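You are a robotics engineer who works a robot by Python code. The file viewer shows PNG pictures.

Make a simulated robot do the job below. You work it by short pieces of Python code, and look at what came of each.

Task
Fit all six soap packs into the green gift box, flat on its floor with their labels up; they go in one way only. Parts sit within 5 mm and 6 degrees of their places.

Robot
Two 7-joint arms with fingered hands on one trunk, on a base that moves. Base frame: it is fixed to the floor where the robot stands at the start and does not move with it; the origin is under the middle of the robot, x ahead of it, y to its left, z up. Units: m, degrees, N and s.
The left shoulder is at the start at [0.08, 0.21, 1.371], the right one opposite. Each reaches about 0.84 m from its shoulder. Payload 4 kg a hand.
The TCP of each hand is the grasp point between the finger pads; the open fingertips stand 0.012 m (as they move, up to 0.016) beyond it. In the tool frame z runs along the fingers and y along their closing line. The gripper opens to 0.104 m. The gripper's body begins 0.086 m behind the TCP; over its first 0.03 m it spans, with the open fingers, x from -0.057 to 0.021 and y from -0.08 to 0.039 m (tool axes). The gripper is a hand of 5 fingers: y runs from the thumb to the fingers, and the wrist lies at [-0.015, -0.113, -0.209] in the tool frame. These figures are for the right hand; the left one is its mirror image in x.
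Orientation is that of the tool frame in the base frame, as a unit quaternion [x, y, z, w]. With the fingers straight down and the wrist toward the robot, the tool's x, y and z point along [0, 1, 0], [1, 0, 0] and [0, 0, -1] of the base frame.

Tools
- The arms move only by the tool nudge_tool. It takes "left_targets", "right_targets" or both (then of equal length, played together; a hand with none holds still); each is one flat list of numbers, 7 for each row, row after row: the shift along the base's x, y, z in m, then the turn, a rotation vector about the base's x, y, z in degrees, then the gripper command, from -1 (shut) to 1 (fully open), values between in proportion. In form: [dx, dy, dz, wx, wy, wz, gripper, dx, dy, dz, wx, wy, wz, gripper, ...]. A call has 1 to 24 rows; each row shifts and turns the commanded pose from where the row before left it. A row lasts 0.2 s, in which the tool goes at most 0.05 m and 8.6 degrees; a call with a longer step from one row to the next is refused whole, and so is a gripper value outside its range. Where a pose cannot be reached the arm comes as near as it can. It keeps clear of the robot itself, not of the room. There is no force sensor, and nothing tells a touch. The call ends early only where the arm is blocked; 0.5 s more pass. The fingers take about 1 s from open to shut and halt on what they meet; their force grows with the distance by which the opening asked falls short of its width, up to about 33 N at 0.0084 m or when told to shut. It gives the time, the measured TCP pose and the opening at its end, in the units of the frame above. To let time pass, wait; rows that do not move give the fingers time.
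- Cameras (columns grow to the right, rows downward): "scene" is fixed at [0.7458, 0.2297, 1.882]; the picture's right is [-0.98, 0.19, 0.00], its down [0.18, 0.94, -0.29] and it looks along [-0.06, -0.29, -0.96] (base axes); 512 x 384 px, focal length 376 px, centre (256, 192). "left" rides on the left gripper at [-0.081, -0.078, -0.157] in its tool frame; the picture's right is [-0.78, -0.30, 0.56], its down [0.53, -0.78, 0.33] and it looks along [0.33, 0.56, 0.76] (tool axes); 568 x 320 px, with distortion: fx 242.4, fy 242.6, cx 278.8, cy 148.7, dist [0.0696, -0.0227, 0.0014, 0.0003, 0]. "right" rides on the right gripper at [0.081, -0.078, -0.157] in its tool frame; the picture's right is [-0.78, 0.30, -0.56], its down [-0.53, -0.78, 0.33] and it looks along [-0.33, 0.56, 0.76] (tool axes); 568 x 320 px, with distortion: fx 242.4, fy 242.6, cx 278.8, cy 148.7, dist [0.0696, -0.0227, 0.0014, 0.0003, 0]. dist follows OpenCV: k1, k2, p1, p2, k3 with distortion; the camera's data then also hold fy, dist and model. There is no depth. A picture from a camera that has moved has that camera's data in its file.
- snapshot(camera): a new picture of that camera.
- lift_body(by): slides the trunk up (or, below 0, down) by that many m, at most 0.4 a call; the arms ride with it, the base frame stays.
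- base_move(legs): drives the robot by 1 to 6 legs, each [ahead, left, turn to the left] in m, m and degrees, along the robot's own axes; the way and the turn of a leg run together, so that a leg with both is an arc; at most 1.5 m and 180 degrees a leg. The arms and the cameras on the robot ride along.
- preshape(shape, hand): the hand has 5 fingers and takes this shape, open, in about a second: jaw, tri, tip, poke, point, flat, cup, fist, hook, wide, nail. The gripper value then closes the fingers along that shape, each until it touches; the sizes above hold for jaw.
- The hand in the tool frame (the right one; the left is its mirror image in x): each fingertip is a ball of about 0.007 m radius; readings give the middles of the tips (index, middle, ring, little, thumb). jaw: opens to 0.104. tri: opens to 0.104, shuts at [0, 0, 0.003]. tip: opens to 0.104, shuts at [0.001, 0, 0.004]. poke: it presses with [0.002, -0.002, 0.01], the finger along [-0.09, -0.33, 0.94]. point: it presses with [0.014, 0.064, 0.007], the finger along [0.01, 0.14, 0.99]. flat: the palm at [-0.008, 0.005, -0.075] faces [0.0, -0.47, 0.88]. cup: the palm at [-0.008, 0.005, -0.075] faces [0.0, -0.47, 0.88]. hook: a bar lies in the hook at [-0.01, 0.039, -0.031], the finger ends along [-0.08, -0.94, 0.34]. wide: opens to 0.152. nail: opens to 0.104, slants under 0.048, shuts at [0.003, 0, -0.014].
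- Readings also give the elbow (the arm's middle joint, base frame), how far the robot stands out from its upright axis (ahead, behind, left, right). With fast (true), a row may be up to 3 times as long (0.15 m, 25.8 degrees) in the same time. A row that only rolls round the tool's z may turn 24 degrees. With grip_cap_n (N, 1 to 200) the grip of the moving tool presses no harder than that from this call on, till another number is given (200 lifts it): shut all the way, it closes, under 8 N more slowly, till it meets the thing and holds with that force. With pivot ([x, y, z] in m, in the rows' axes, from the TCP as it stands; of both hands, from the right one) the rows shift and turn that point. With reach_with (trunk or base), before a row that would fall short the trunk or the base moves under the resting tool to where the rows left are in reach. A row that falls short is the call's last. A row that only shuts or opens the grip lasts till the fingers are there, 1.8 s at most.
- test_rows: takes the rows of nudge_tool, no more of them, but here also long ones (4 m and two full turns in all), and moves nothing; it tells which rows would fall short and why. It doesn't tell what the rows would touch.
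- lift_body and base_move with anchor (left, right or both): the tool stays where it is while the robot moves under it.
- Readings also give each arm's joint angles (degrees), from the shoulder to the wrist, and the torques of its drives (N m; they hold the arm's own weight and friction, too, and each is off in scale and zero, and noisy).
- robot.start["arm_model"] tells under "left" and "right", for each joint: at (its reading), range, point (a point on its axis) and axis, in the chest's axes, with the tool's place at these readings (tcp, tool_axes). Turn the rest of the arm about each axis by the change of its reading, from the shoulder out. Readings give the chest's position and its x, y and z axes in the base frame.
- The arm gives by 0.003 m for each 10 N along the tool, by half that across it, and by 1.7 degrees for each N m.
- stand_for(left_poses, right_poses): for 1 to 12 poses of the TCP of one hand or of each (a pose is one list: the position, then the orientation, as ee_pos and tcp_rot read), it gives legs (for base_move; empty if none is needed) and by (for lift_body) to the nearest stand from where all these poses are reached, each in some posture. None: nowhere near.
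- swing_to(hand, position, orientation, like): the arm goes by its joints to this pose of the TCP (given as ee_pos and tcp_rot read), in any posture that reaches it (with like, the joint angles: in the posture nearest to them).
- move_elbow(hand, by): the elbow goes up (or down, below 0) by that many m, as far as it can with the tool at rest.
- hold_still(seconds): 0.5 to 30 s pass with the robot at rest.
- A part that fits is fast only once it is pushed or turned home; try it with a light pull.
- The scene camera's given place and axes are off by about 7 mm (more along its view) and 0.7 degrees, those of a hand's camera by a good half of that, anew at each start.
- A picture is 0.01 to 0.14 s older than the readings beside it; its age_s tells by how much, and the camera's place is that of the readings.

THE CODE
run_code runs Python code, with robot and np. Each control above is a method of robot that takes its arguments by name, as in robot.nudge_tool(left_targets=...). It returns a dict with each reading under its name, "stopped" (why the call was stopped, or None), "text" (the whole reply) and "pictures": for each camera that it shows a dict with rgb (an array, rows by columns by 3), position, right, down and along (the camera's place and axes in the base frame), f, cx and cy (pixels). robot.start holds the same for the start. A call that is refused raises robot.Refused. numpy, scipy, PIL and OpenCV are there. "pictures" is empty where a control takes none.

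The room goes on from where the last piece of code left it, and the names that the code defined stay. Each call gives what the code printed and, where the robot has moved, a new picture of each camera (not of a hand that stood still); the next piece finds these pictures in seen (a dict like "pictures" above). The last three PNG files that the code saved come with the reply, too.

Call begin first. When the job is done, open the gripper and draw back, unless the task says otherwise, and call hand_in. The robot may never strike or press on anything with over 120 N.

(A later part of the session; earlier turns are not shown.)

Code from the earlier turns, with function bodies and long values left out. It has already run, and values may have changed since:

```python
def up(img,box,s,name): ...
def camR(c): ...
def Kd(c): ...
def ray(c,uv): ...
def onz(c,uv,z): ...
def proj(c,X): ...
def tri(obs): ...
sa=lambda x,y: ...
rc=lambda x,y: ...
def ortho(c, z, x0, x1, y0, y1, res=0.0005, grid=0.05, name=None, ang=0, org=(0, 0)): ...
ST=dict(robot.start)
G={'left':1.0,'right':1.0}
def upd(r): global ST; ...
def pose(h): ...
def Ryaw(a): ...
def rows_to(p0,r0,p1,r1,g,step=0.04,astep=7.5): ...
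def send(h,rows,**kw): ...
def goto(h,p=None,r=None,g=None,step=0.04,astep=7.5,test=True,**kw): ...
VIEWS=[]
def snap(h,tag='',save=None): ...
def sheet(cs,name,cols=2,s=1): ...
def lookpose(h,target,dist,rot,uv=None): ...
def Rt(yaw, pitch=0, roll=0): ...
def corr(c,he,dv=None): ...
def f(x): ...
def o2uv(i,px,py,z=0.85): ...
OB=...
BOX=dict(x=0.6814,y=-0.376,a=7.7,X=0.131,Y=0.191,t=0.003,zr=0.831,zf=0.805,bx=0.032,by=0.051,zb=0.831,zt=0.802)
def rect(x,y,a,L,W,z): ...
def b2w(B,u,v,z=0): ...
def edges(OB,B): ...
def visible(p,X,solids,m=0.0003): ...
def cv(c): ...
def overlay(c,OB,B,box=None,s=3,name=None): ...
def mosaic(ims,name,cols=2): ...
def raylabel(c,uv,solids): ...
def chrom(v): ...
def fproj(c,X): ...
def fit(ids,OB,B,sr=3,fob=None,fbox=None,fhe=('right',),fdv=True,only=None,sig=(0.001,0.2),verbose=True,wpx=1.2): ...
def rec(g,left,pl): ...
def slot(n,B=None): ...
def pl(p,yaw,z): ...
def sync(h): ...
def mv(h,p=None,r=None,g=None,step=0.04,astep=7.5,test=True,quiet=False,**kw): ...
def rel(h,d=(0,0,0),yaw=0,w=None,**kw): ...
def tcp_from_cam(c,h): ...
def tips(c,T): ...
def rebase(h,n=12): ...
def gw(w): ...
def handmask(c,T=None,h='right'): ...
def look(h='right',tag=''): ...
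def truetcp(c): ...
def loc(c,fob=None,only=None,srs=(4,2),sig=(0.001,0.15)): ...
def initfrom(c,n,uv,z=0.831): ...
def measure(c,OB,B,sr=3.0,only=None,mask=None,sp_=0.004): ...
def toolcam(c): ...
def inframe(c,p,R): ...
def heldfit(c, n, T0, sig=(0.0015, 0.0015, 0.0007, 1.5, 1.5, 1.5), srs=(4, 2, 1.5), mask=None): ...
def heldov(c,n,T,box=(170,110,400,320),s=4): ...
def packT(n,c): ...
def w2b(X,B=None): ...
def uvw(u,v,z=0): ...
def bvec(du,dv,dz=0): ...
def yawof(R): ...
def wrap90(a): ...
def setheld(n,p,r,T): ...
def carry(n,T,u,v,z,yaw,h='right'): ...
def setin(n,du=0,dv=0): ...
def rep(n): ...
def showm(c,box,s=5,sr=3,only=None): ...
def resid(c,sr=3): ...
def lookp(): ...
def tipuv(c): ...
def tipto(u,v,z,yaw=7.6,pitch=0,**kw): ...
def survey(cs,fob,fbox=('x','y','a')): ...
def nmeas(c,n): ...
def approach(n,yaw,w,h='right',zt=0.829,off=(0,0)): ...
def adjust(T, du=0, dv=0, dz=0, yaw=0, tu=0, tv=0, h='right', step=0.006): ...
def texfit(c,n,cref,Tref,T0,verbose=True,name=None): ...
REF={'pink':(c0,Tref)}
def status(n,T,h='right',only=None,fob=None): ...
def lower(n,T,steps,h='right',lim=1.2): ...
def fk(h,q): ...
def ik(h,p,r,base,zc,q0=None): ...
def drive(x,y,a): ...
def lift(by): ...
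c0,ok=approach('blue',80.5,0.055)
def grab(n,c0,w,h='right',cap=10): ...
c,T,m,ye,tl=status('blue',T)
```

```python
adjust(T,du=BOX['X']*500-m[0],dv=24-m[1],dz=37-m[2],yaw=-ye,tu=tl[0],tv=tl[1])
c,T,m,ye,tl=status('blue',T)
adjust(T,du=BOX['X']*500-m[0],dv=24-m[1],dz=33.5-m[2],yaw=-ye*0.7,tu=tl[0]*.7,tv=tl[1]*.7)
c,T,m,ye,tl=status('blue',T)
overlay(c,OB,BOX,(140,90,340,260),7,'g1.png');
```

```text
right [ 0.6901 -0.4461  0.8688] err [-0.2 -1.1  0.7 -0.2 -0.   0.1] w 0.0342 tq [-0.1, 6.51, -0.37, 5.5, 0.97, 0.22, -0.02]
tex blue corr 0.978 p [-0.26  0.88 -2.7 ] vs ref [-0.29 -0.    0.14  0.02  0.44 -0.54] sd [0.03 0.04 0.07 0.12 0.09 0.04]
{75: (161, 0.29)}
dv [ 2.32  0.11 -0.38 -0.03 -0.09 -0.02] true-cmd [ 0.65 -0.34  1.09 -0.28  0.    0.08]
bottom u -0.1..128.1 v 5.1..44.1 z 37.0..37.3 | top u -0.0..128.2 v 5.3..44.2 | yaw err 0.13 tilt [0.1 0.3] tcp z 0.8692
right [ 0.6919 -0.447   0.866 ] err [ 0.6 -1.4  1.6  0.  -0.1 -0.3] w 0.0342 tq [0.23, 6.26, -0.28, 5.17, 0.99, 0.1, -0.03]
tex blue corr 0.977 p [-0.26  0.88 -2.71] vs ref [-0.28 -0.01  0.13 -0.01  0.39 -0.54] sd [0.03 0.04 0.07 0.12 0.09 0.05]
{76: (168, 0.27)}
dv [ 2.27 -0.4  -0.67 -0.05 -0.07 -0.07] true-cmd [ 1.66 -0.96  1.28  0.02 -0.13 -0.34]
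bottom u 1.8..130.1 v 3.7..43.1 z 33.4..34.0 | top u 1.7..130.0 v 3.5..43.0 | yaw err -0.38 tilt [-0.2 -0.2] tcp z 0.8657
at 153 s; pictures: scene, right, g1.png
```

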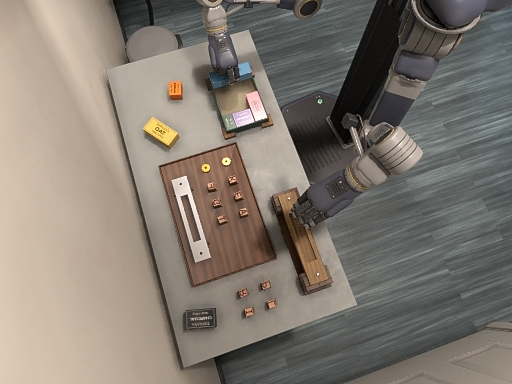

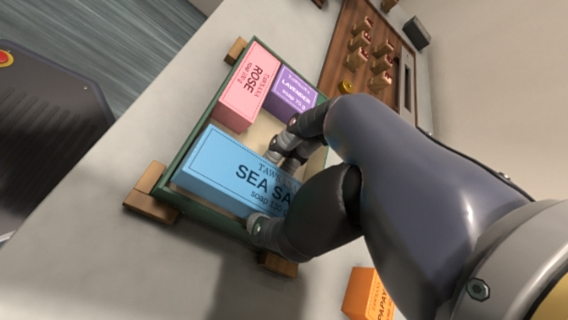

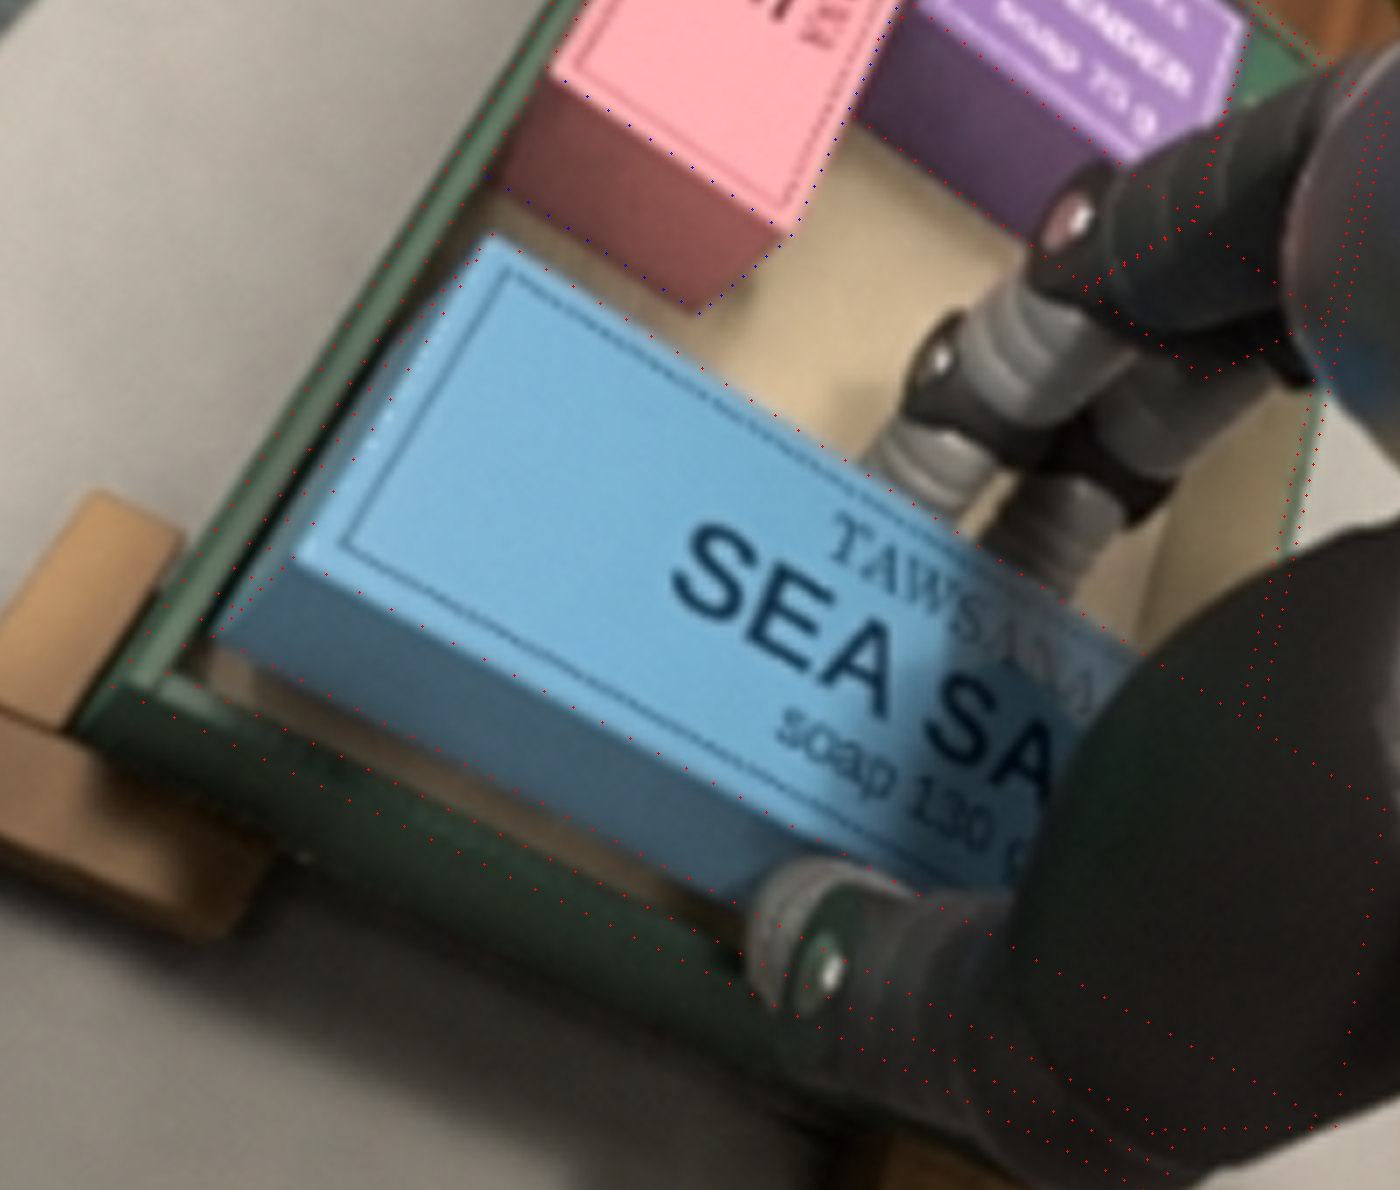

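```python
for k in range(6):
    e=BOX['X']*500-m[0]
    if abs(e)<0.35: break
    rel('right',bvec(0.5*e,0,-0.3 if m[2]>32.8 else 0))
    c,T,m,ye,tl=status('blue',T)
print('e',BOX['X']*500-m[0])
if abs(BOX['X']*500-m[0])<0.4:
    c,T,m,ye,tl=lower('blue',T,[1.5,1.5,1.5,2])
overlay(c,OB,BOX,(140,90,340,260),7,'g1.png');
```

```text
right [ 0.6912 -0.4466  0.8654] err [ 0.4 -0.9  1.3  0.  -0.1 -0.3] w 0.0342 tq [-0.03, 6.22, -0.47, 5.6, 0.95, 0.09, 0.04]
tex blue corr 0.978 p [-0.27  0.89 -2.69] vs ref [-0.29  0.    0.15  0.01  0.41 -0.55] sd [0.03 0.04 0.07 0.12 0.09 0.04]
{77: (166, 0.29)}
dv [ 1.95  0.12 -0.33 -0.03 -0.07 -0.01] true-cmd [ 1.74 -0.33  0.84  0.03 -0.07 -0.31]
bottom u 1.4..129.8 v 4.3..43.7 z 32.7..33.2 | top u 1.4..129.7 v 4.2..43.6 | yaw err -0.35 tilt [-0.1 -0.2] tcp z 0.8649
right [ 0.6912 -0.4466  0.8655] err [ 0.7 -0.9  1.7  0.  -0.1 -0.3] w 0.0342 tq [-0.08, 6.64, -0.44, 5.39, 0.92, 0.15, 0.02]
tex blue corr 0.978 p [-0.26  0.87 -2.72] vs ref [-0.28 -0.01  0.13  0.02  0.4  -0.55] sd [0.03 0.04 0.07 0.12 0.09 0.04]
{78: (165, 0.26)}
dv [ 2.01  0.12 -0.39 -0.04 -0.08 -0.01] true-cmd [ 2.02 -0.29  1.07  0.01 -0.08 -0.31]
bottom u 1.4..129.7 v 4.3..43.7 z 32.7..33.1 | top u 1.3..129.6 v 4.2..43.6 | yaw err -0.34 tilt [-0.1 -0.2] tcp z 0.8649
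right [ 0.6913 -0.4469  0.8647] err [ 1.1 -1.2  1.2  0.  -0.1 -0.3] w 0.0342 tq [-0.13, 6.91, -0.5, 5.21, 0.92, 0.05, 0.02]
tex blue corr 0.977 p [-0.32  0.86 -2.75] vs ref [-0.34 -0.02  0.09  0.02  0.55 -0.73] sd [0.03 0.04 0.07 0.12 0.09 0.05]
{79: (157, 0.27)}
dv [ 1.4   0.81 -0.13 -0.01 -0.04 -0.06] true-cmd [ 0.93 -0.24  0.66  0.02 -0.09 -0.29]
bottom u 0.1..128.3 v 4.7..43.6 z 32.1..32.3 | top u 0.1..128.3 v 4.6..43.5 | yaw err -0.14 tilt [-0.  -0.2] tcp z 0.8642
right [ 0.6908 -0.4463  0.8648] err [ 0.2 -0.6  1.3  0.  -0.1 -0.2] w 0.0345 tq [-0.26, 6.79, -0.56, 5.21, 0.87, 0.24, 0.06]
tex blue corr 0.977 p [ 0.28  0.56 -2.78] vs ref [ 0.26 -0.33  0.06 -0.56 -0.38  0.5 ] sd [0.03 0.04 0.07 0.12 0.09 0.05]
{80: (164, 0.28)}
dv [ 2.52  0.78  0.26 -0.04 -0.1  -0.03] true-cmd [ 1.64  0.57  0.77 -0.08 -0.02 -0.27]
bottom u 0.7..129.7 v 4.0..45.7 z 31.2..33.5 | top u 0.3..129.2 v 3.7..45.3 | yaw err -1.36 tilt [-0.9 -0.7] tcp z 0.8643
e -0.25307208433441986
right [ 0.6906 -0.4455  0.8621] err [ 0.   0.2  0.1  0.  -0.1 -0.3] w 0.0345 tq [-0.13, 6.14, -0.49, 5.12, 0.93, 0.21, -0.02]
tex blue corr 0.977 p [ 0.3   0.55 -2.78] vs ref [ 0.27 -0.33  0.06 -0.57 -0.47  0.54] sd [0.03 0.04 0.07 0.12 0.09 0.05]
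{81: (162, 0.28)}
dv [ 2.48  0.9  -0.08 -0.02 -0.08  0.03] true-cmd [ 1.07  0.43  1.18 -0.01 -0.06 -0.36]
bottom u 0.1..129.2 v 3.8..45.8 z 29.9..32.6 | top u -0.4..128.7 v 3.4..45.4 | yaw err -1.49 tilt [-1.  -0.7] tcp z 0.8632
right [ 0.6902 -0.4452  0.861 ] err [-0.4  0.5  0.5  0.  -0.1 -0.3] w 0.0345 tq [-0.16, 6.05, -0.56, 5.25, 0.92, 0.1, 0.0]
tex blue corr 0.977 p [ 0.25  0.54 -2.82] vs ref [ 0.23 -0.35  0.03 -0.49 -0.12  0.47] sd [0.03 0.04 0.07 0.12 0.09 0.05]
{82: (161, 0.27)}
dv [ 0.47  0.31 -0.75 -0.02  0.01 -0.  ] true-cmd [ 1.13  0.61  0.38 -0.01 -0.09 -0.29]
bottom u 0.1..129.1 v 4.1..45.7 z 28.0..30.0 | top u -0.2..128.8 v 3.8..45.4 | yaw err -1.34 tilt [-0.7 -0.7] tcp z 0.8609
right [ 0.6904 -0.4453  0.8593] err [-0.2  0.4  0.3  0.  -0.1 -0.3] w 0.0345 tq [-0.03, 7.01, -0.45, 5.48, 0.93, 0.16, 0.02]
tex blue corr 0.977 p [ 0.31  0.54 -2.79] vs ref [ 0.29 -0.34  0.05 -0.57 -0.51  0.56] sd [0.03 0.04 0.07 0.12 0.09 0.05]
{83: (159, 0.31)}
dv [ 2.63 -0.23 -0.16 -0.03 -0.08  0.02] true-cmd [ 1.36  0.14  0.94 -0.07  0.01 -0.32]
bottom u 0.4..129.4 v 3.5..45.4 z 26.7..29.3 | top u -0.1..128.9 v 3.1..45.0 | yaw err -1.46 tilt [-1.  -0.7] tcp z 0.8599
right [ 0.6901 -0.4457  0.8579] err [-0.5 -0.   0.9  0.  -0.1 -0.3] w 0.0345 tq [-0.16, 6.91, -0.44, 5.46, 0.93, 0.15, 0.03]
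tex blue corr 0.977 p [ 0.31  0.54 -2.78] vs ref [ 0.29 -0.34  0.06 -0.6  -0.51  0.58] sd [0.03 0.04 0.07 0.12 0.09 0.05]
{84: (157, 0.3)}
dv [ 2.76  0.98 -0.23 -0.03 -0.05 -0.01] true-cmd [ 1.77  0.58  1.13  0.   -0.07 -0.32]
bottom u 0.9..129.9 v 3.9..45.8 z 24.8..27.7 | top u 0.3..129.4 v 3.5..45.4 | yaw err -1.48 tilt [-1.1 -0.8] tcp z 0.8581
at 158 s; pictures: scene, right, g1.png
```

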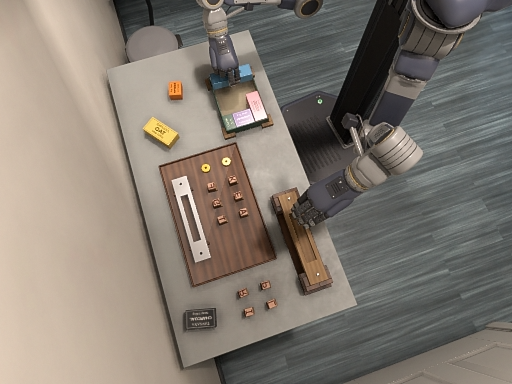

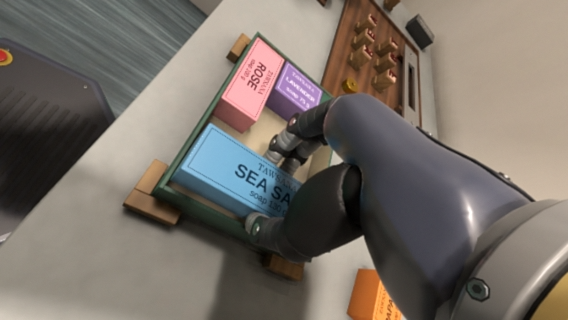

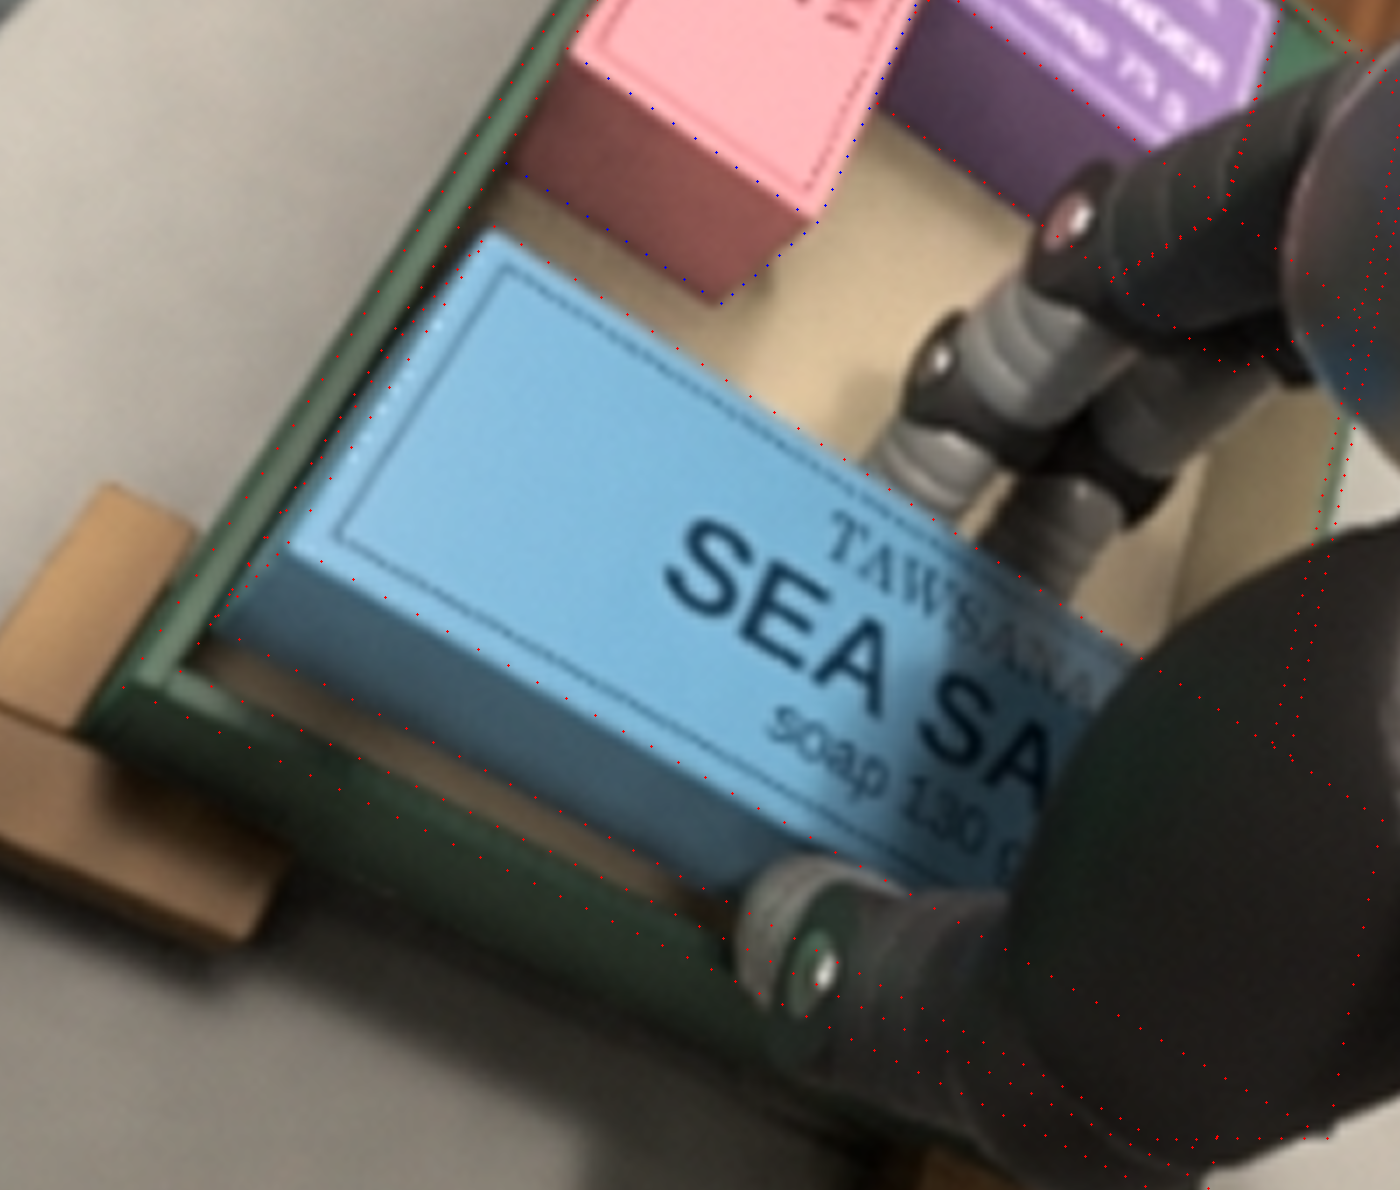

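```python
adjust(T,du=-0.2,dv=-1.5,dz=-2,yaw=1.1,tu=tl[0]*.6,tv=tl[1]*.6,step=0.002)
c,T,m,ye,tl=status('blue',T)
c,T,m,ye,tl=lower('blue',T,[3,3],lim=2)
adjust(T,du=0,dv=(20.1-m[1])*0.85,dz=0,yaw=-ye*0.8,step=0.002)
c,T,m,ye,tl=status('blue',T)
overlay(c,OB,BOX,(140,90,340,260),7,'g1.png');
```

```text
right [ 0.6899 -0.4461  0.8547] err [-1.   0.8 -0.3  0.2  0.  -0.1] w 0.0345 tq [-0.36, 6.27, -0.41, 5.61, 0.85, 0.2, 0.06]
tex blue corr 0.978 p [ 0.17  0.5  -2.85] vs ref [ 0.15 -0.38 -0.   -0.43 -0.49  0.1 ] sd [0.03 0.04 0.07 0.12 0.09 0.05]
{85: (144, 0.24)}
dv [ 1.93  0.35 -0.44 -0.08 -0.09  0.04] true-cmd [ 1.46  0.89  0.64  0.06 -0.2  -0.09]
bottom u 1.0..129.3 v 3.9..43.3 z 23.2..24.4 | top u 0.7..129.0 v 3.8..43.2 | yaw err 0.33 tilt [-0.5 -0.2] tcp z 0.8556
right [ 0.6907 -0.4476  0.8531] err [-0.2 -0.7  1.1  0.2  0.  -0.2] w 0.0345 tq [-0.45, 7.13, -0.67, 5.25, 0.85, 0.17, -0.02]
tex blue corr 0.977 p [ 0.16  0.52 -2.84] vs ref [ 0.14 -0.37  0.01 -0.44 -0.48  0.08] sd [0.03 0.04 0.07 0.12 0.09 0.05]
{86: (141, 0.26)}
dv [ 2.15  0.6   0.68 -0.09 -0.15 -0.02] true-cmd [ 1.46  1.37  0.28 -0.05 -0.15 -0.06]
bottom u 1.0..129.3 v 4.3..43.8 z 19.9..21.0 | top u 0.8..129.1 v 4.3..43.7 | yaw err 0.38 tilt [-0.4 -0.1] tcp z 0.8523
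right [ 0.69   -0.4471  0.8504] err [-0.9 -0.2  1.4  0.2  0.  -0.1] w 0.0345 tq [-0.15, 6.28, -0.49, 5.24, 0.95, 0.2, -0.01]
tex blue corr 0.978 p [ 0.17  0.51 -2.85] vs ref [ 0.14 -0.38 -0.   -0.43 -0.44  0.09] sd [0.03 0.04 0.07 0.12 0.09 0.05]
{87: (140, 0.27)}
dv [ 2.27 -0.21  0.93 -0.1  -0.22  0.02] true-cmd [ 1.07  1.53  1.07 -0.06 -0.17 -0.05]
bottom u 0.6..129.0 v 4.5..44.0 z 17.7..18.7 | top u 0.4..128.7 v 4.5..44.0 | yaw err 0.39 tilt [-0.4 -0.1] tcp z 0.8501
right [ 0.6924 -0.451   0.8502] err [ 1.1 -0.6  1.2  0.1 -0.1 -0.3] w 0.0342 tq [0.38, 7.07, -0.07, 5.28, 0.74, 0.01, -0.04]
tex blue corr 0.978 p [ 0.18  0.61 -2.8 ] vs ref [ 0.15 -0.28  0.05 -0.62 -0.62  0.15] sd [0.03 0.04 0.07 0.12 0.09 0.05]
{88: (142, 0.3)}
dv [ 2.42  1.48 -0.32 -0.06  0.   -0.05] true-cmd [ 1.79  0.03  2.35 -0.04 -0.01 -0.31]
bottom u 1.2..129.4 v -0.3..38.9 z 18.9..20.1 | top u 0.9..129.2 v -0.4..38.8 | yaw err -0.26 tilt [-0.4 -0.3] tcp z 0.8514
at 162 s; pictures: scene, right, g1.png
```

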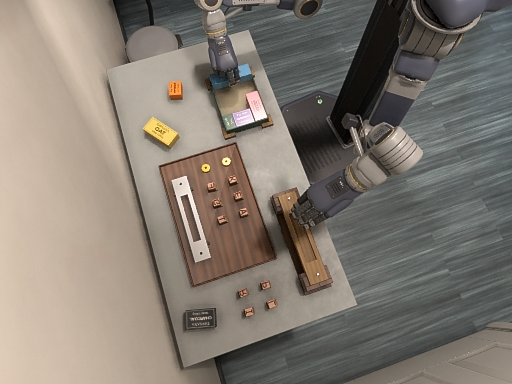

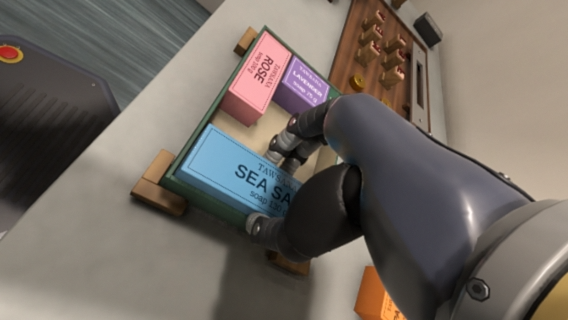

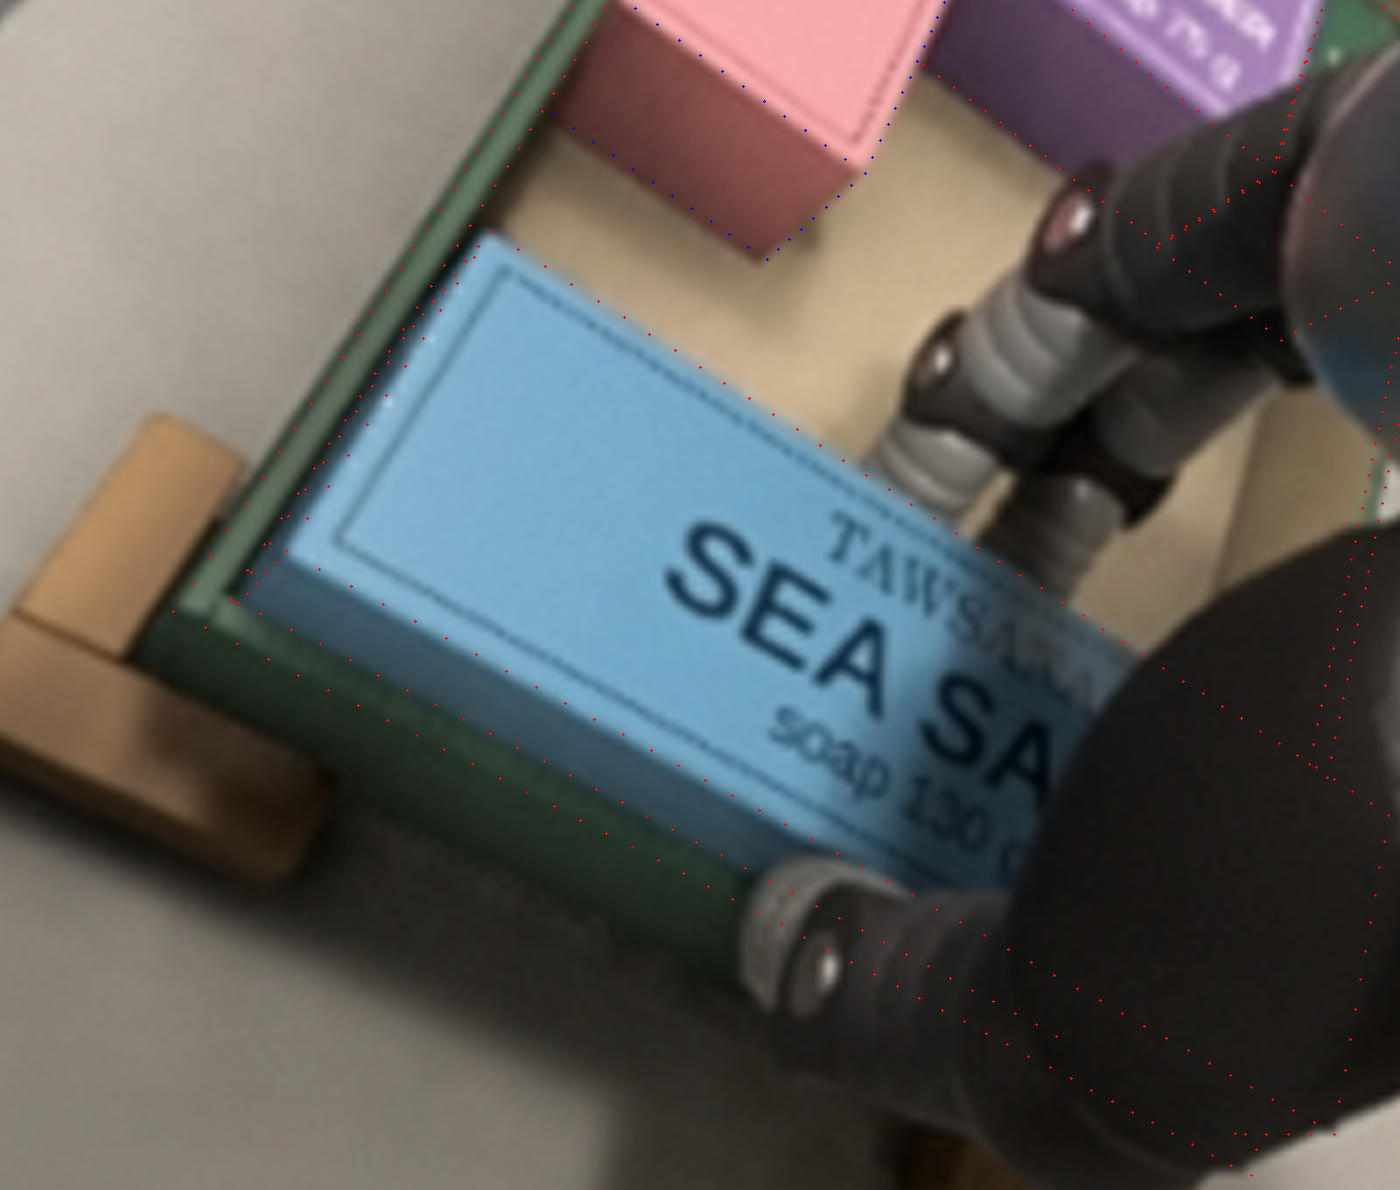

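```python
rel('right',bvec(0,0.3,-2.2),step=0.002)
mv('right',g=gw(0.047));upd(robot.hold_still(seconds=0.5))
c1=look()
rel('right',[0,0,0.03],step=0.015)
setin('blue');OB['blue'][5]=0.834
mv('right',[0.755,-0.47,0.93],Ryaw(50),g=gw(0.068))
ca=look()
mv('right',[0.72,-0.50,0.94],Ryaw(15))
cb=look();survey([ca,cb],{'lav':[0,1,2],'pink':[0,1,2,5],'blue':[0,1,2,5]});rep('lav');rep('pink');rep('blue')
mosaic([overlay(ca,OB,BOX,(0,0,300,320),3),overlay(cb,OB,BOX,(0,0,300,320),3)],'g1.png')
```

```text
right [ 0.6911 -0.4508  0.848 ] err [-0.2 -0.7  1.2 -0.  -0.1 -0.3] w 0.0342 tq [0.43, 6.99, -0.23, 5.19, 0.65, 0.17, -0.05]
right [ 0.6911 -0.4511  0.848 ] err [-0.2 -1.   1.2 -0.  -0.1 -0.3] w 0.046 tq [-0.11, 5.93, -0.46, 5.17, 0.79, 0.1, 0.0]
right [ 0.6911 -0.4507  0.8793] err [-0.2 -0.6  2.5 -0.  -0.1 -0.3] w 0.0462 tq [0.36, 6.86, -0.37, 4.69, 0.7, 0.06, 0.03]
right [ 0.7555 -0.469   0.9302] err [ 0.5  1.   0.2 -0.  -0.1 -0.2] w 0.0682 tq [0.3, 6.65, -0.49, 4.66, 0.56, 0.55, -0.04]
right [ 0.7197 -0.5003  0.9427] err [-0.3 -0.3  2.7  0.  -0.2 -0.1] w 0.0682 tq [-0.12, 3.84, -0.45, 5.31, -0.1, 0.77, 0.0]
{90: (390, 0.18), 91: (412, 0.07)}
lav [ 0.6789 -0.3049  7.4147  0.0588  0.049   0.834   0.8053] [0.3 0.3 0.4]
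pink [ 0.6313 -0.3382 97.4856  0.0986  0.0392  0.8351  0.8053] [0.3 0.4 0.3 0.6]
blue [ 0.6916 -0.45    8.0101  0.1281  0.0386  0.8347  0.8053] [0.3 0.3 0.2 0.5]
{'x': 0.6824, 'y': -0.376, 'a': 7.5903, 'X': 0.1299, 'Y': 0.1895, 't': 0.0035, 'zr': 0.8366, 'zf': 0.8053, 'bx': 0.0298, 'by': 0.0495, 'zb': 0.835, 'zt': 0.8015} [0.2 0.3 0.1]
lav u 41.4..100.4 v 141.1..190.3 top 28.7 yaw -0.18 centre off [0.6 0.5]
pink u -0.4..39.0 v 89.6..188.3 top 29.8 yaw -0.10 centre off [-1.  -1.2]
blue u 0.1..128.5 v 0.4..40.0 top 29.4 yaw 0.42 centre off [-1.  0.]
at 169 s; pictures: scene, right, g1.png
```

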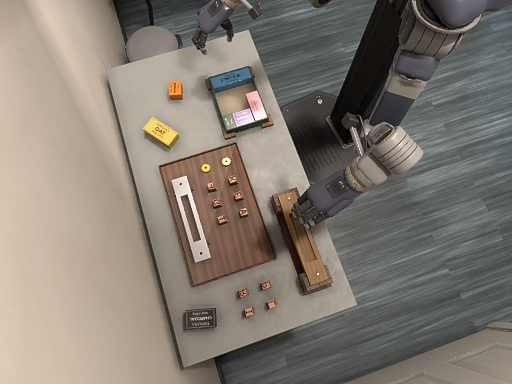

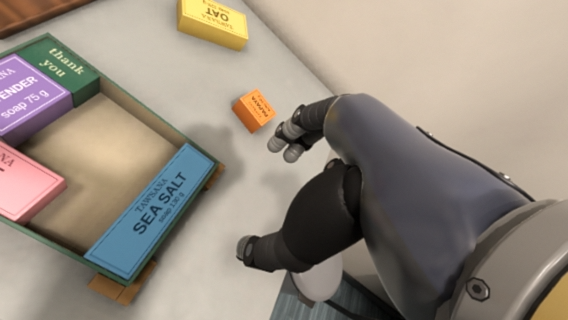

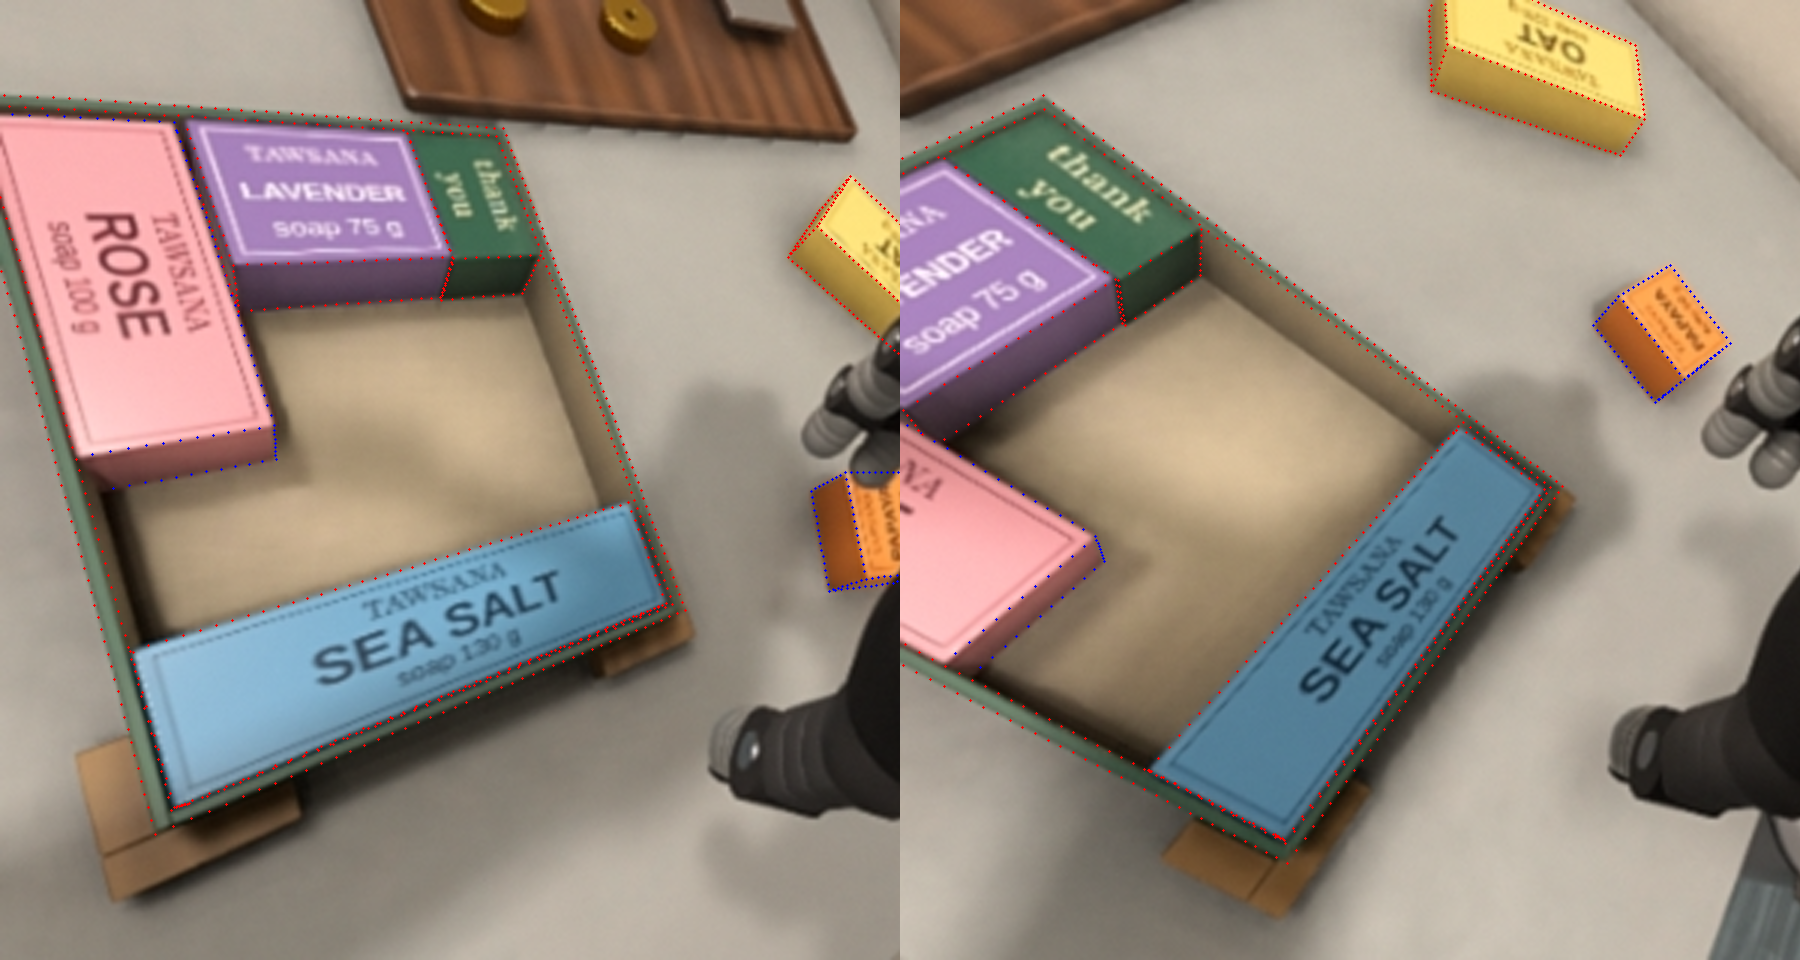

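```python
BOX.update(X=0.1302,Y=0.1900);OB['blue'][3:5]=[0.1284,0.0388]
for n in('lav','pink','blue'): OB[n][5]=0.8347
def tipto(u,v,z,yaw=7.6,pitch=0,**kw):
    r=Rt(yaw,pitch);return mv('right',uvw(u,v,z)-r.apply([0.002,0.001,0.003])+np.array([-0.0008,0.0003,-0.001]),r,**kw)
def push(n,start,end,yaw=7.6):
    tipto(*start,0.86,yaw,step=0.025);tipto(*start,0.829,yaw,step=0.012)
    c=lookp();loc(c);t=tipuv(c);print('tip',t)
    d=np.array(end,float)-t[:2];ax=np.argmax(abs(np.array(end)-start));d[1-ax]=0
    rel('right',bvec(*d),step=0.002)
    c=lookp();loc(c,fob={n:[0,1,2]});print('tip',tipuv(c));rep(n)
    rel('right',bvec(*(-d*0.8)),step=0.004);rel('right',[0,0,0.031],step=0.016)
    return c
upd(robot.preshape(shape='poke',hand='right'));mv('right',g=-1)
c1=push('blue',(72,56),(72,44.8))
c2=push('pink',(20,73),(20,84.3))
mosaic([overlay(q,OB,BOX,(100,60,340,320),4) for q in(c1,c2)],'g1.png')
```

```text
right [ 0.7198 -0.5002  0.9426] err [-0.2 -0.2  2.6 -0.1  0.1 -0. ] w 0.0 tq [-0.11, 3.9, -0.3, 4.98, -0.07, 0.78, 0.0]
right [ 0.6941 -0.4161  0.864 ] err [ 1.2 -0.5  2.  -0.2 -0.3 -0.1] w 0.0 tq [-0.04, 3.45, -0.34, 5.89, -0.42, 0.67, -0.03]
right [ 0.694  -0.4165  0.8312] err [ 1.1 -0.9  0.2 -0.2 -0.1 -0.1] w 0.0 tq [-0.08, 3.06, -0.32, 5.88, -0.61, 0.71, 0.05]
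{92: (284, 0.2)}
dv [ 0.21  0.06 -0.19  0.06 -0.04  0.06] true-cmd [ 0.24 -0.55  1.05 -0.1  -0.13 -0.1 ]
tip [71.6 56.6 23.7]
right [ 0.6952 -0.4267  0.8312] err [ 0.8  0.6  0.2 -0.2 -0.2 -0.1] w 0.0 tq [0.46, 2.66, 0.12, 6.05, -0.59, 0.69, -0.05]
{93: (302, 0.22)}
blue [ 0.6894 -0.4507  8.0196  0.1284  0.0388  0.8347  0.8053] [2.  0.3 0.4]
dv [ 0.41  0.21  0.48  0.06 -0.04  0.05] true-cmd [ 0.45  0.02  2.32  0.   -0.15 -0.09]
tip [72.9 44.6 25.1]
blue u -2.2..126.5 v 0.2..39.9 top 29.4 yaw 0.43 centre off [-3.1 -0.1]
right [ 0.6938 -0.4167  0.8328] err [ 0.6  1.2  1.8 -0.2 -0.2 -0.1] w 0.0 tq [-0.13, 3.74, -0.23, 5.68, -0.53, 0.57, -0.02]
right [ 0.6961 -0.4183  0.8636] err [ 2.9 -0.4  1.6 -0.1 -0.2 -0.1] w 0.0 tq [-0.41, 3.99, -0.49, 5.59, -0.53, 0.61, 0.01]
right [ 0.6403 -0.4064  0.8615] err [ 1.2 -0.8 -0.5 -0.2 -0.3 -0.1] w 0.0 tq [0.15, 2.97, -0.06, 5.67, -0.55, 0.47, -0.05]
right [ 0.6414 -0.4063  0.8314] err [ 2.3 -0.7  0.4 -0.2 -0.1 -0.1] w 0.0 tq [0.14, 1.83, -0.14, 5.91, -0.69, 0.59, 0.02]
{94: (248, 0.27)}
dv [ 0.21 -1.07  0.67  0.   -0.    0.05] true-cmd [ 1.65 -0.66  0.89 -0.06 -0.09 -0.09]
tip [21.3 73.3 23.6]
right [ 0.6372 -0.3965  0.8327] err [-0.4 -1.8  1.7 -0.2 -0.2 -0.2] w 0.0 tq [-0.25, 2.81, -0.5, 5.74, -0.56, 0.6, -0.01]
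{95: (228, 0.27)}
pink [ 0.6311 -0.3371 96.9494  0.0986  0.0392  0.8347  0.8053] [0.2 0.7 0.3]
dv [-0.69 -0.4   0.32  0.05 -0.03 -0.03] true-cmd [ 0.15 -1.15  1.75 -0.03 -0.19 -0.19]
tip [20.2 82.9 24.3]
pink u -0.8..39.6 v 90.8..189.8 top 29.4 yaw -0.64 centre off [-0.9  0.2]
right [ 0.6385 -0.4024  0.8335] err [-0.3  1.   2.5 -0.2 -0.2 -0.1] w 0.0 tq [0.21, 1.91, -0.08, 6.05, -0.6, 0.57, -0.04]
right [ 0.639  -0.4036  0.8646] err [ 0.2 -0.2  2.6 -0.2 -0.2 -0.1] w 0.0 tq [-0.22, 2.98, -0.52, 5.73, -0.69, 0.45, -0.02]
at 182 s; pictures: scene, right, g1.png
```

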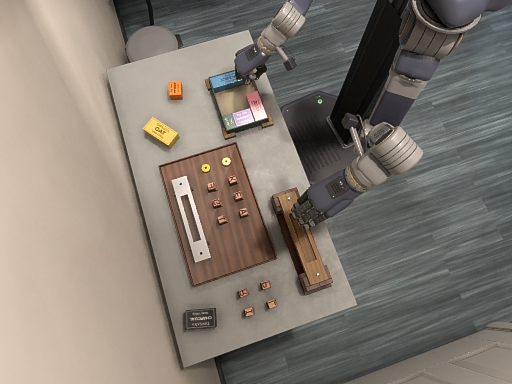

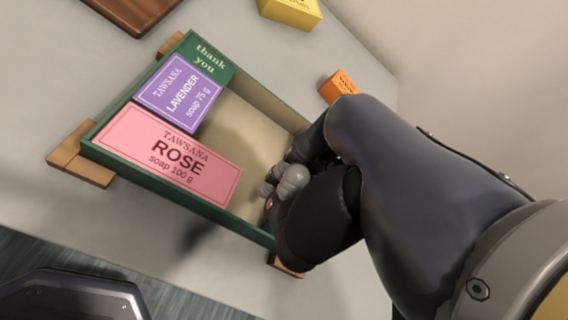

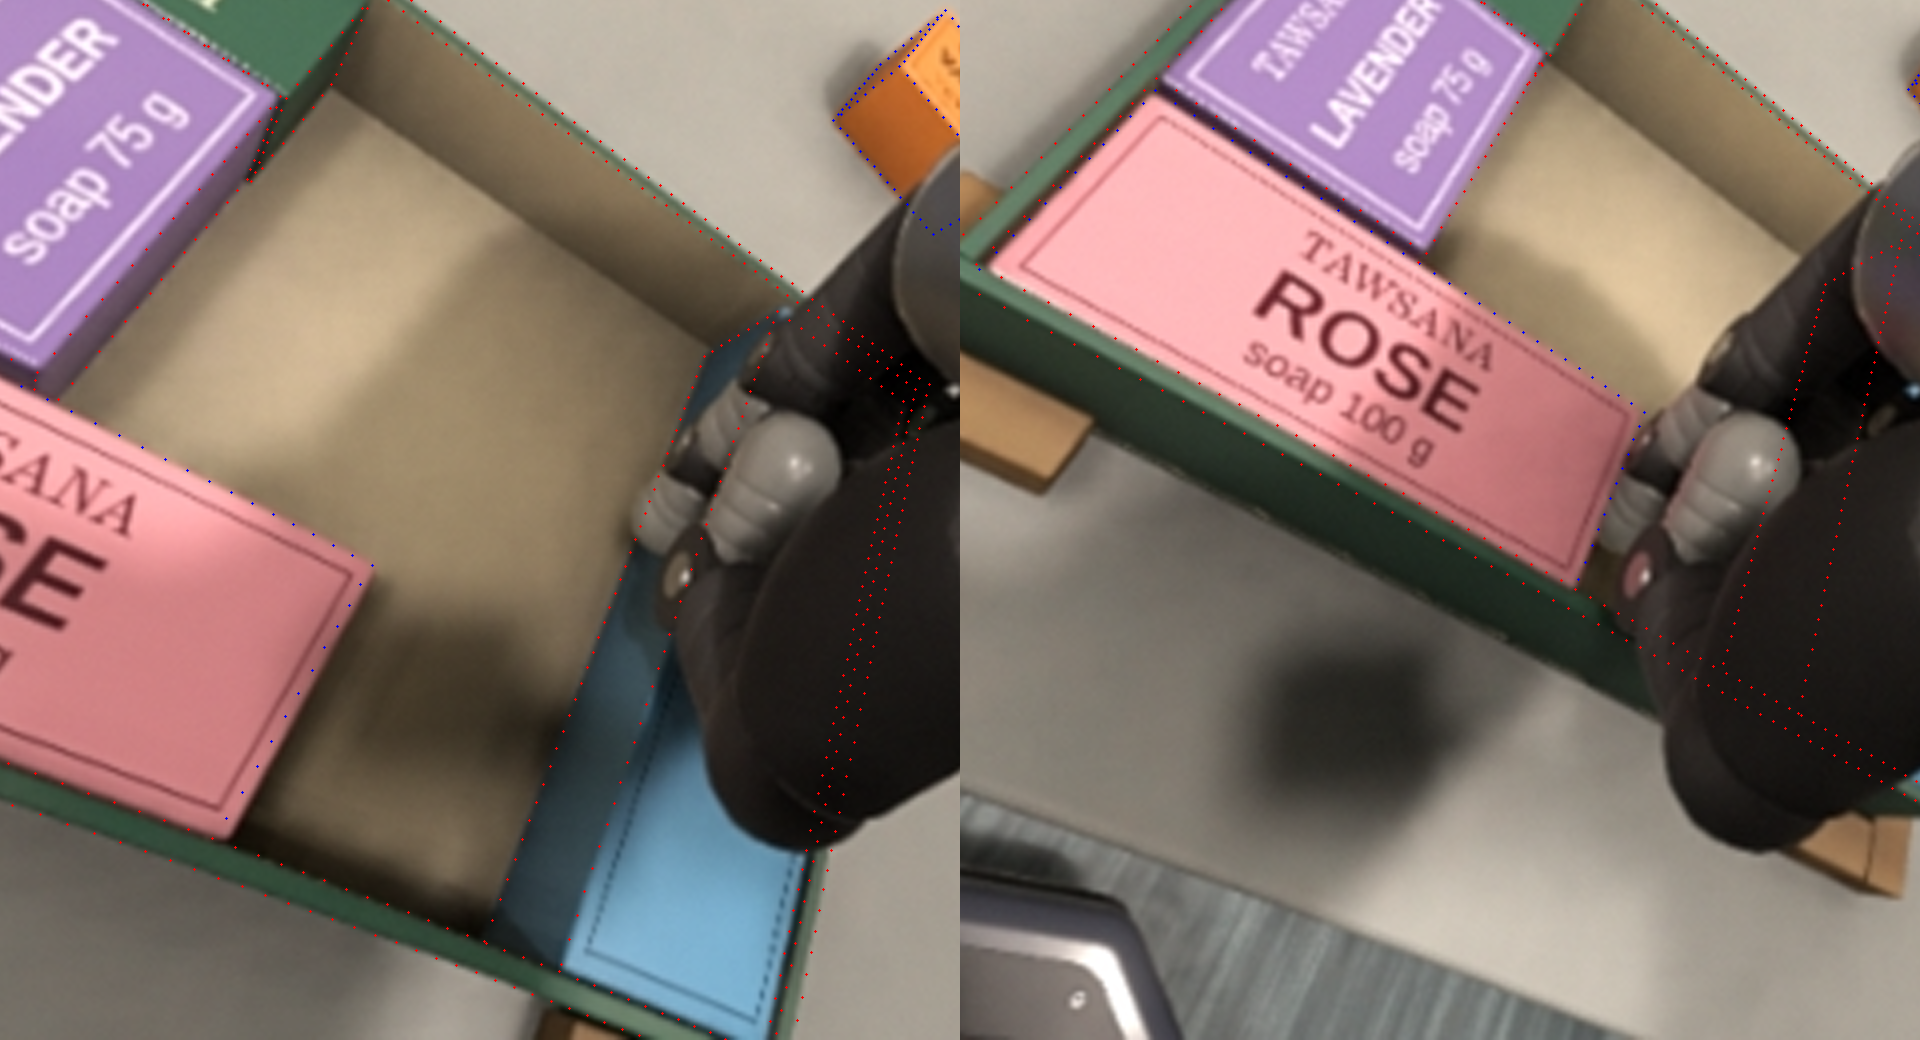

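```python
setin('blue',-0.5,0);OB['blue'][5]=0.8347
c1=push('blue',(80,55),(80,42.2))
rel('right',[0,0,0.04],step=0.02)
upd(robot.preshape(shape='tri',hand='right'));G['right']=1
mv('right',[0.72,-0.49,0.94],Ryaw(15),g=gw(0.066))
cb=look()
mv('right',[0.755,-0.47,0.93],Ryaw(50))
ca=look()
setin('blue',-0.5,-0.5);OB['blue'][5]=0.8347
survey([ca,cb],{'lav':[0,1,2],'pink':[0,1,2],'blue':[0,1,2]});rep('lav');rep('pink');rep('blue')
mosaic([overlay(ca,OB,BOX,(0,0,300,320),3),overlay(cb,OB,BOX,(0,0,300,320),3)],'g1.png')
```

```text
right [ 0.7031 -0.417   0.8652] err [ 2.2 -1.5  3.2  0.   0.  -0.1] w 0.0 tq [-0.48, 3.44, -0.51, 5.97, -0.59, 0.75, 0.05]
right [ 0.7012 -0.4162  0.8318] err [ 0.3 -0.7  0.8  0.   0.  -0.1] w 0.0 tq [-0.19, 3.29, -0.42, 5.92, -0.57, 0.71, 0.03]
{96: (297, 0.26)}
dv [ 0.34 -1.13  0.8   0.03 -0.05  0.03] true-cmd [ 0.64 -0.43  2.28 -0.02 -0.13 -0.15]
tip [79.1 55.5 24.7]
right [ 0.7039 -0.4269  0.8329] err [ 1.2  1.8  1.9  0.  -0.2 -0.1] w 0.0 tq [0.81, 2.69, 0.77, 5.46, -1.07, 0.24, -0.08]
{97: (293, 0.25)}
blue [ 0.6937 -0.4501  7.9166  0.1284  0.0388  0.8347  0.8053] [49.5  6.9  0.4]
dv [ 0.19 -0.81  0.12  0.02 -0.04 -0.02] true-cmd [ 1.09  1.21  2.4   0.07 -0.19 -0.1 ]
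tip [79.7 42.7 24.8]
blue u 2.2..130.8 v 0.3..39.8 top 29.4 yaw 0.33 centre off [ 1.2 -0.1]
right [ 0.7018 -0.4164  0.8321] err [ 0.5  1.7  1.1 -0.2 -0.2 -0.2] w 0.0 tq [-0.21, 3.99, -0.28, 5.83, -0.5, 0.72, -0.01]
right [ 0.7027 -0.4173  0.8621] err [ 1.4  0.8  0.1  0.  -0.2 -0.1] w 0.0 tq [-0.09, 4.4, -0.4, 5.65, -0.52, 0.6, 0.0]
right [ 0.7021 -0.4204  0.9038] err [ 0.8 -2.3  1.8  0.  -0.2 -0.1] w 0.0 tq [0.06, 4.61, -0.23, 5.25, -0.41, 0.65, -0.03]
right [ 0.7203 -0.4927  0.9418] err [ 0.3 -2.7  1.8  0.   0.   0.2] w 0.0636 tq [-0.54, 3.29, -0.55, 5.03, -0.18, 0.83, 0.05]
right [ 0.7566 -0.4717  0.9328] err [ 1.6 -1.7  2.8 -0.6 -0.5  0.2] w 0.0661 tq [-0.14, 5.93, -0.67, 5.17, 0.46, 0.71, 0.07]
{99: (439, 0.19), 98: (457, 0.09)}
lav [ 0.6784 -0.3051  7.4736  0.0588  0.049   0.8347  0.8053] [0.3 0.3 0.4]
pink [ 0.6304 -0.3374 97.3338  0.0986  0.0392  0.8347  0.8053] [0.3 0.3 0.3]
blue [ 0.6914 -0.451   7.618   0.1284  0.0388  0.8347  0.8053] [0.4 0.3 0.1]
{'x': 0.6819, 'y': -0.376, 'a': 7.6648, 'X': 0.1302, 'Y': 0.19, 't': 0.0035, 'zr': 0.8366, 'zf': 0.8053, 'bx': 0.0298, 'by': 0.0495, 'zb': 0.835, 'zt': 0.8015} [0.2 0.3 0.1]
lav u 41.6..100.6 v 141.2..190.4 top 29.4 yaw -0.19 centre off [0.9 0.7]
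pink u -0.6..39.2 v 90.7..189.5 top 29.4 yaw -0.33 centre off [-1. -0.]
blue u 0.3..128.7 v -0.1..38.9 top 29.4 yaw -0.05 centre off [-0.8 -0.7]
at 192 s; pictures: scene, right, g1.png
```

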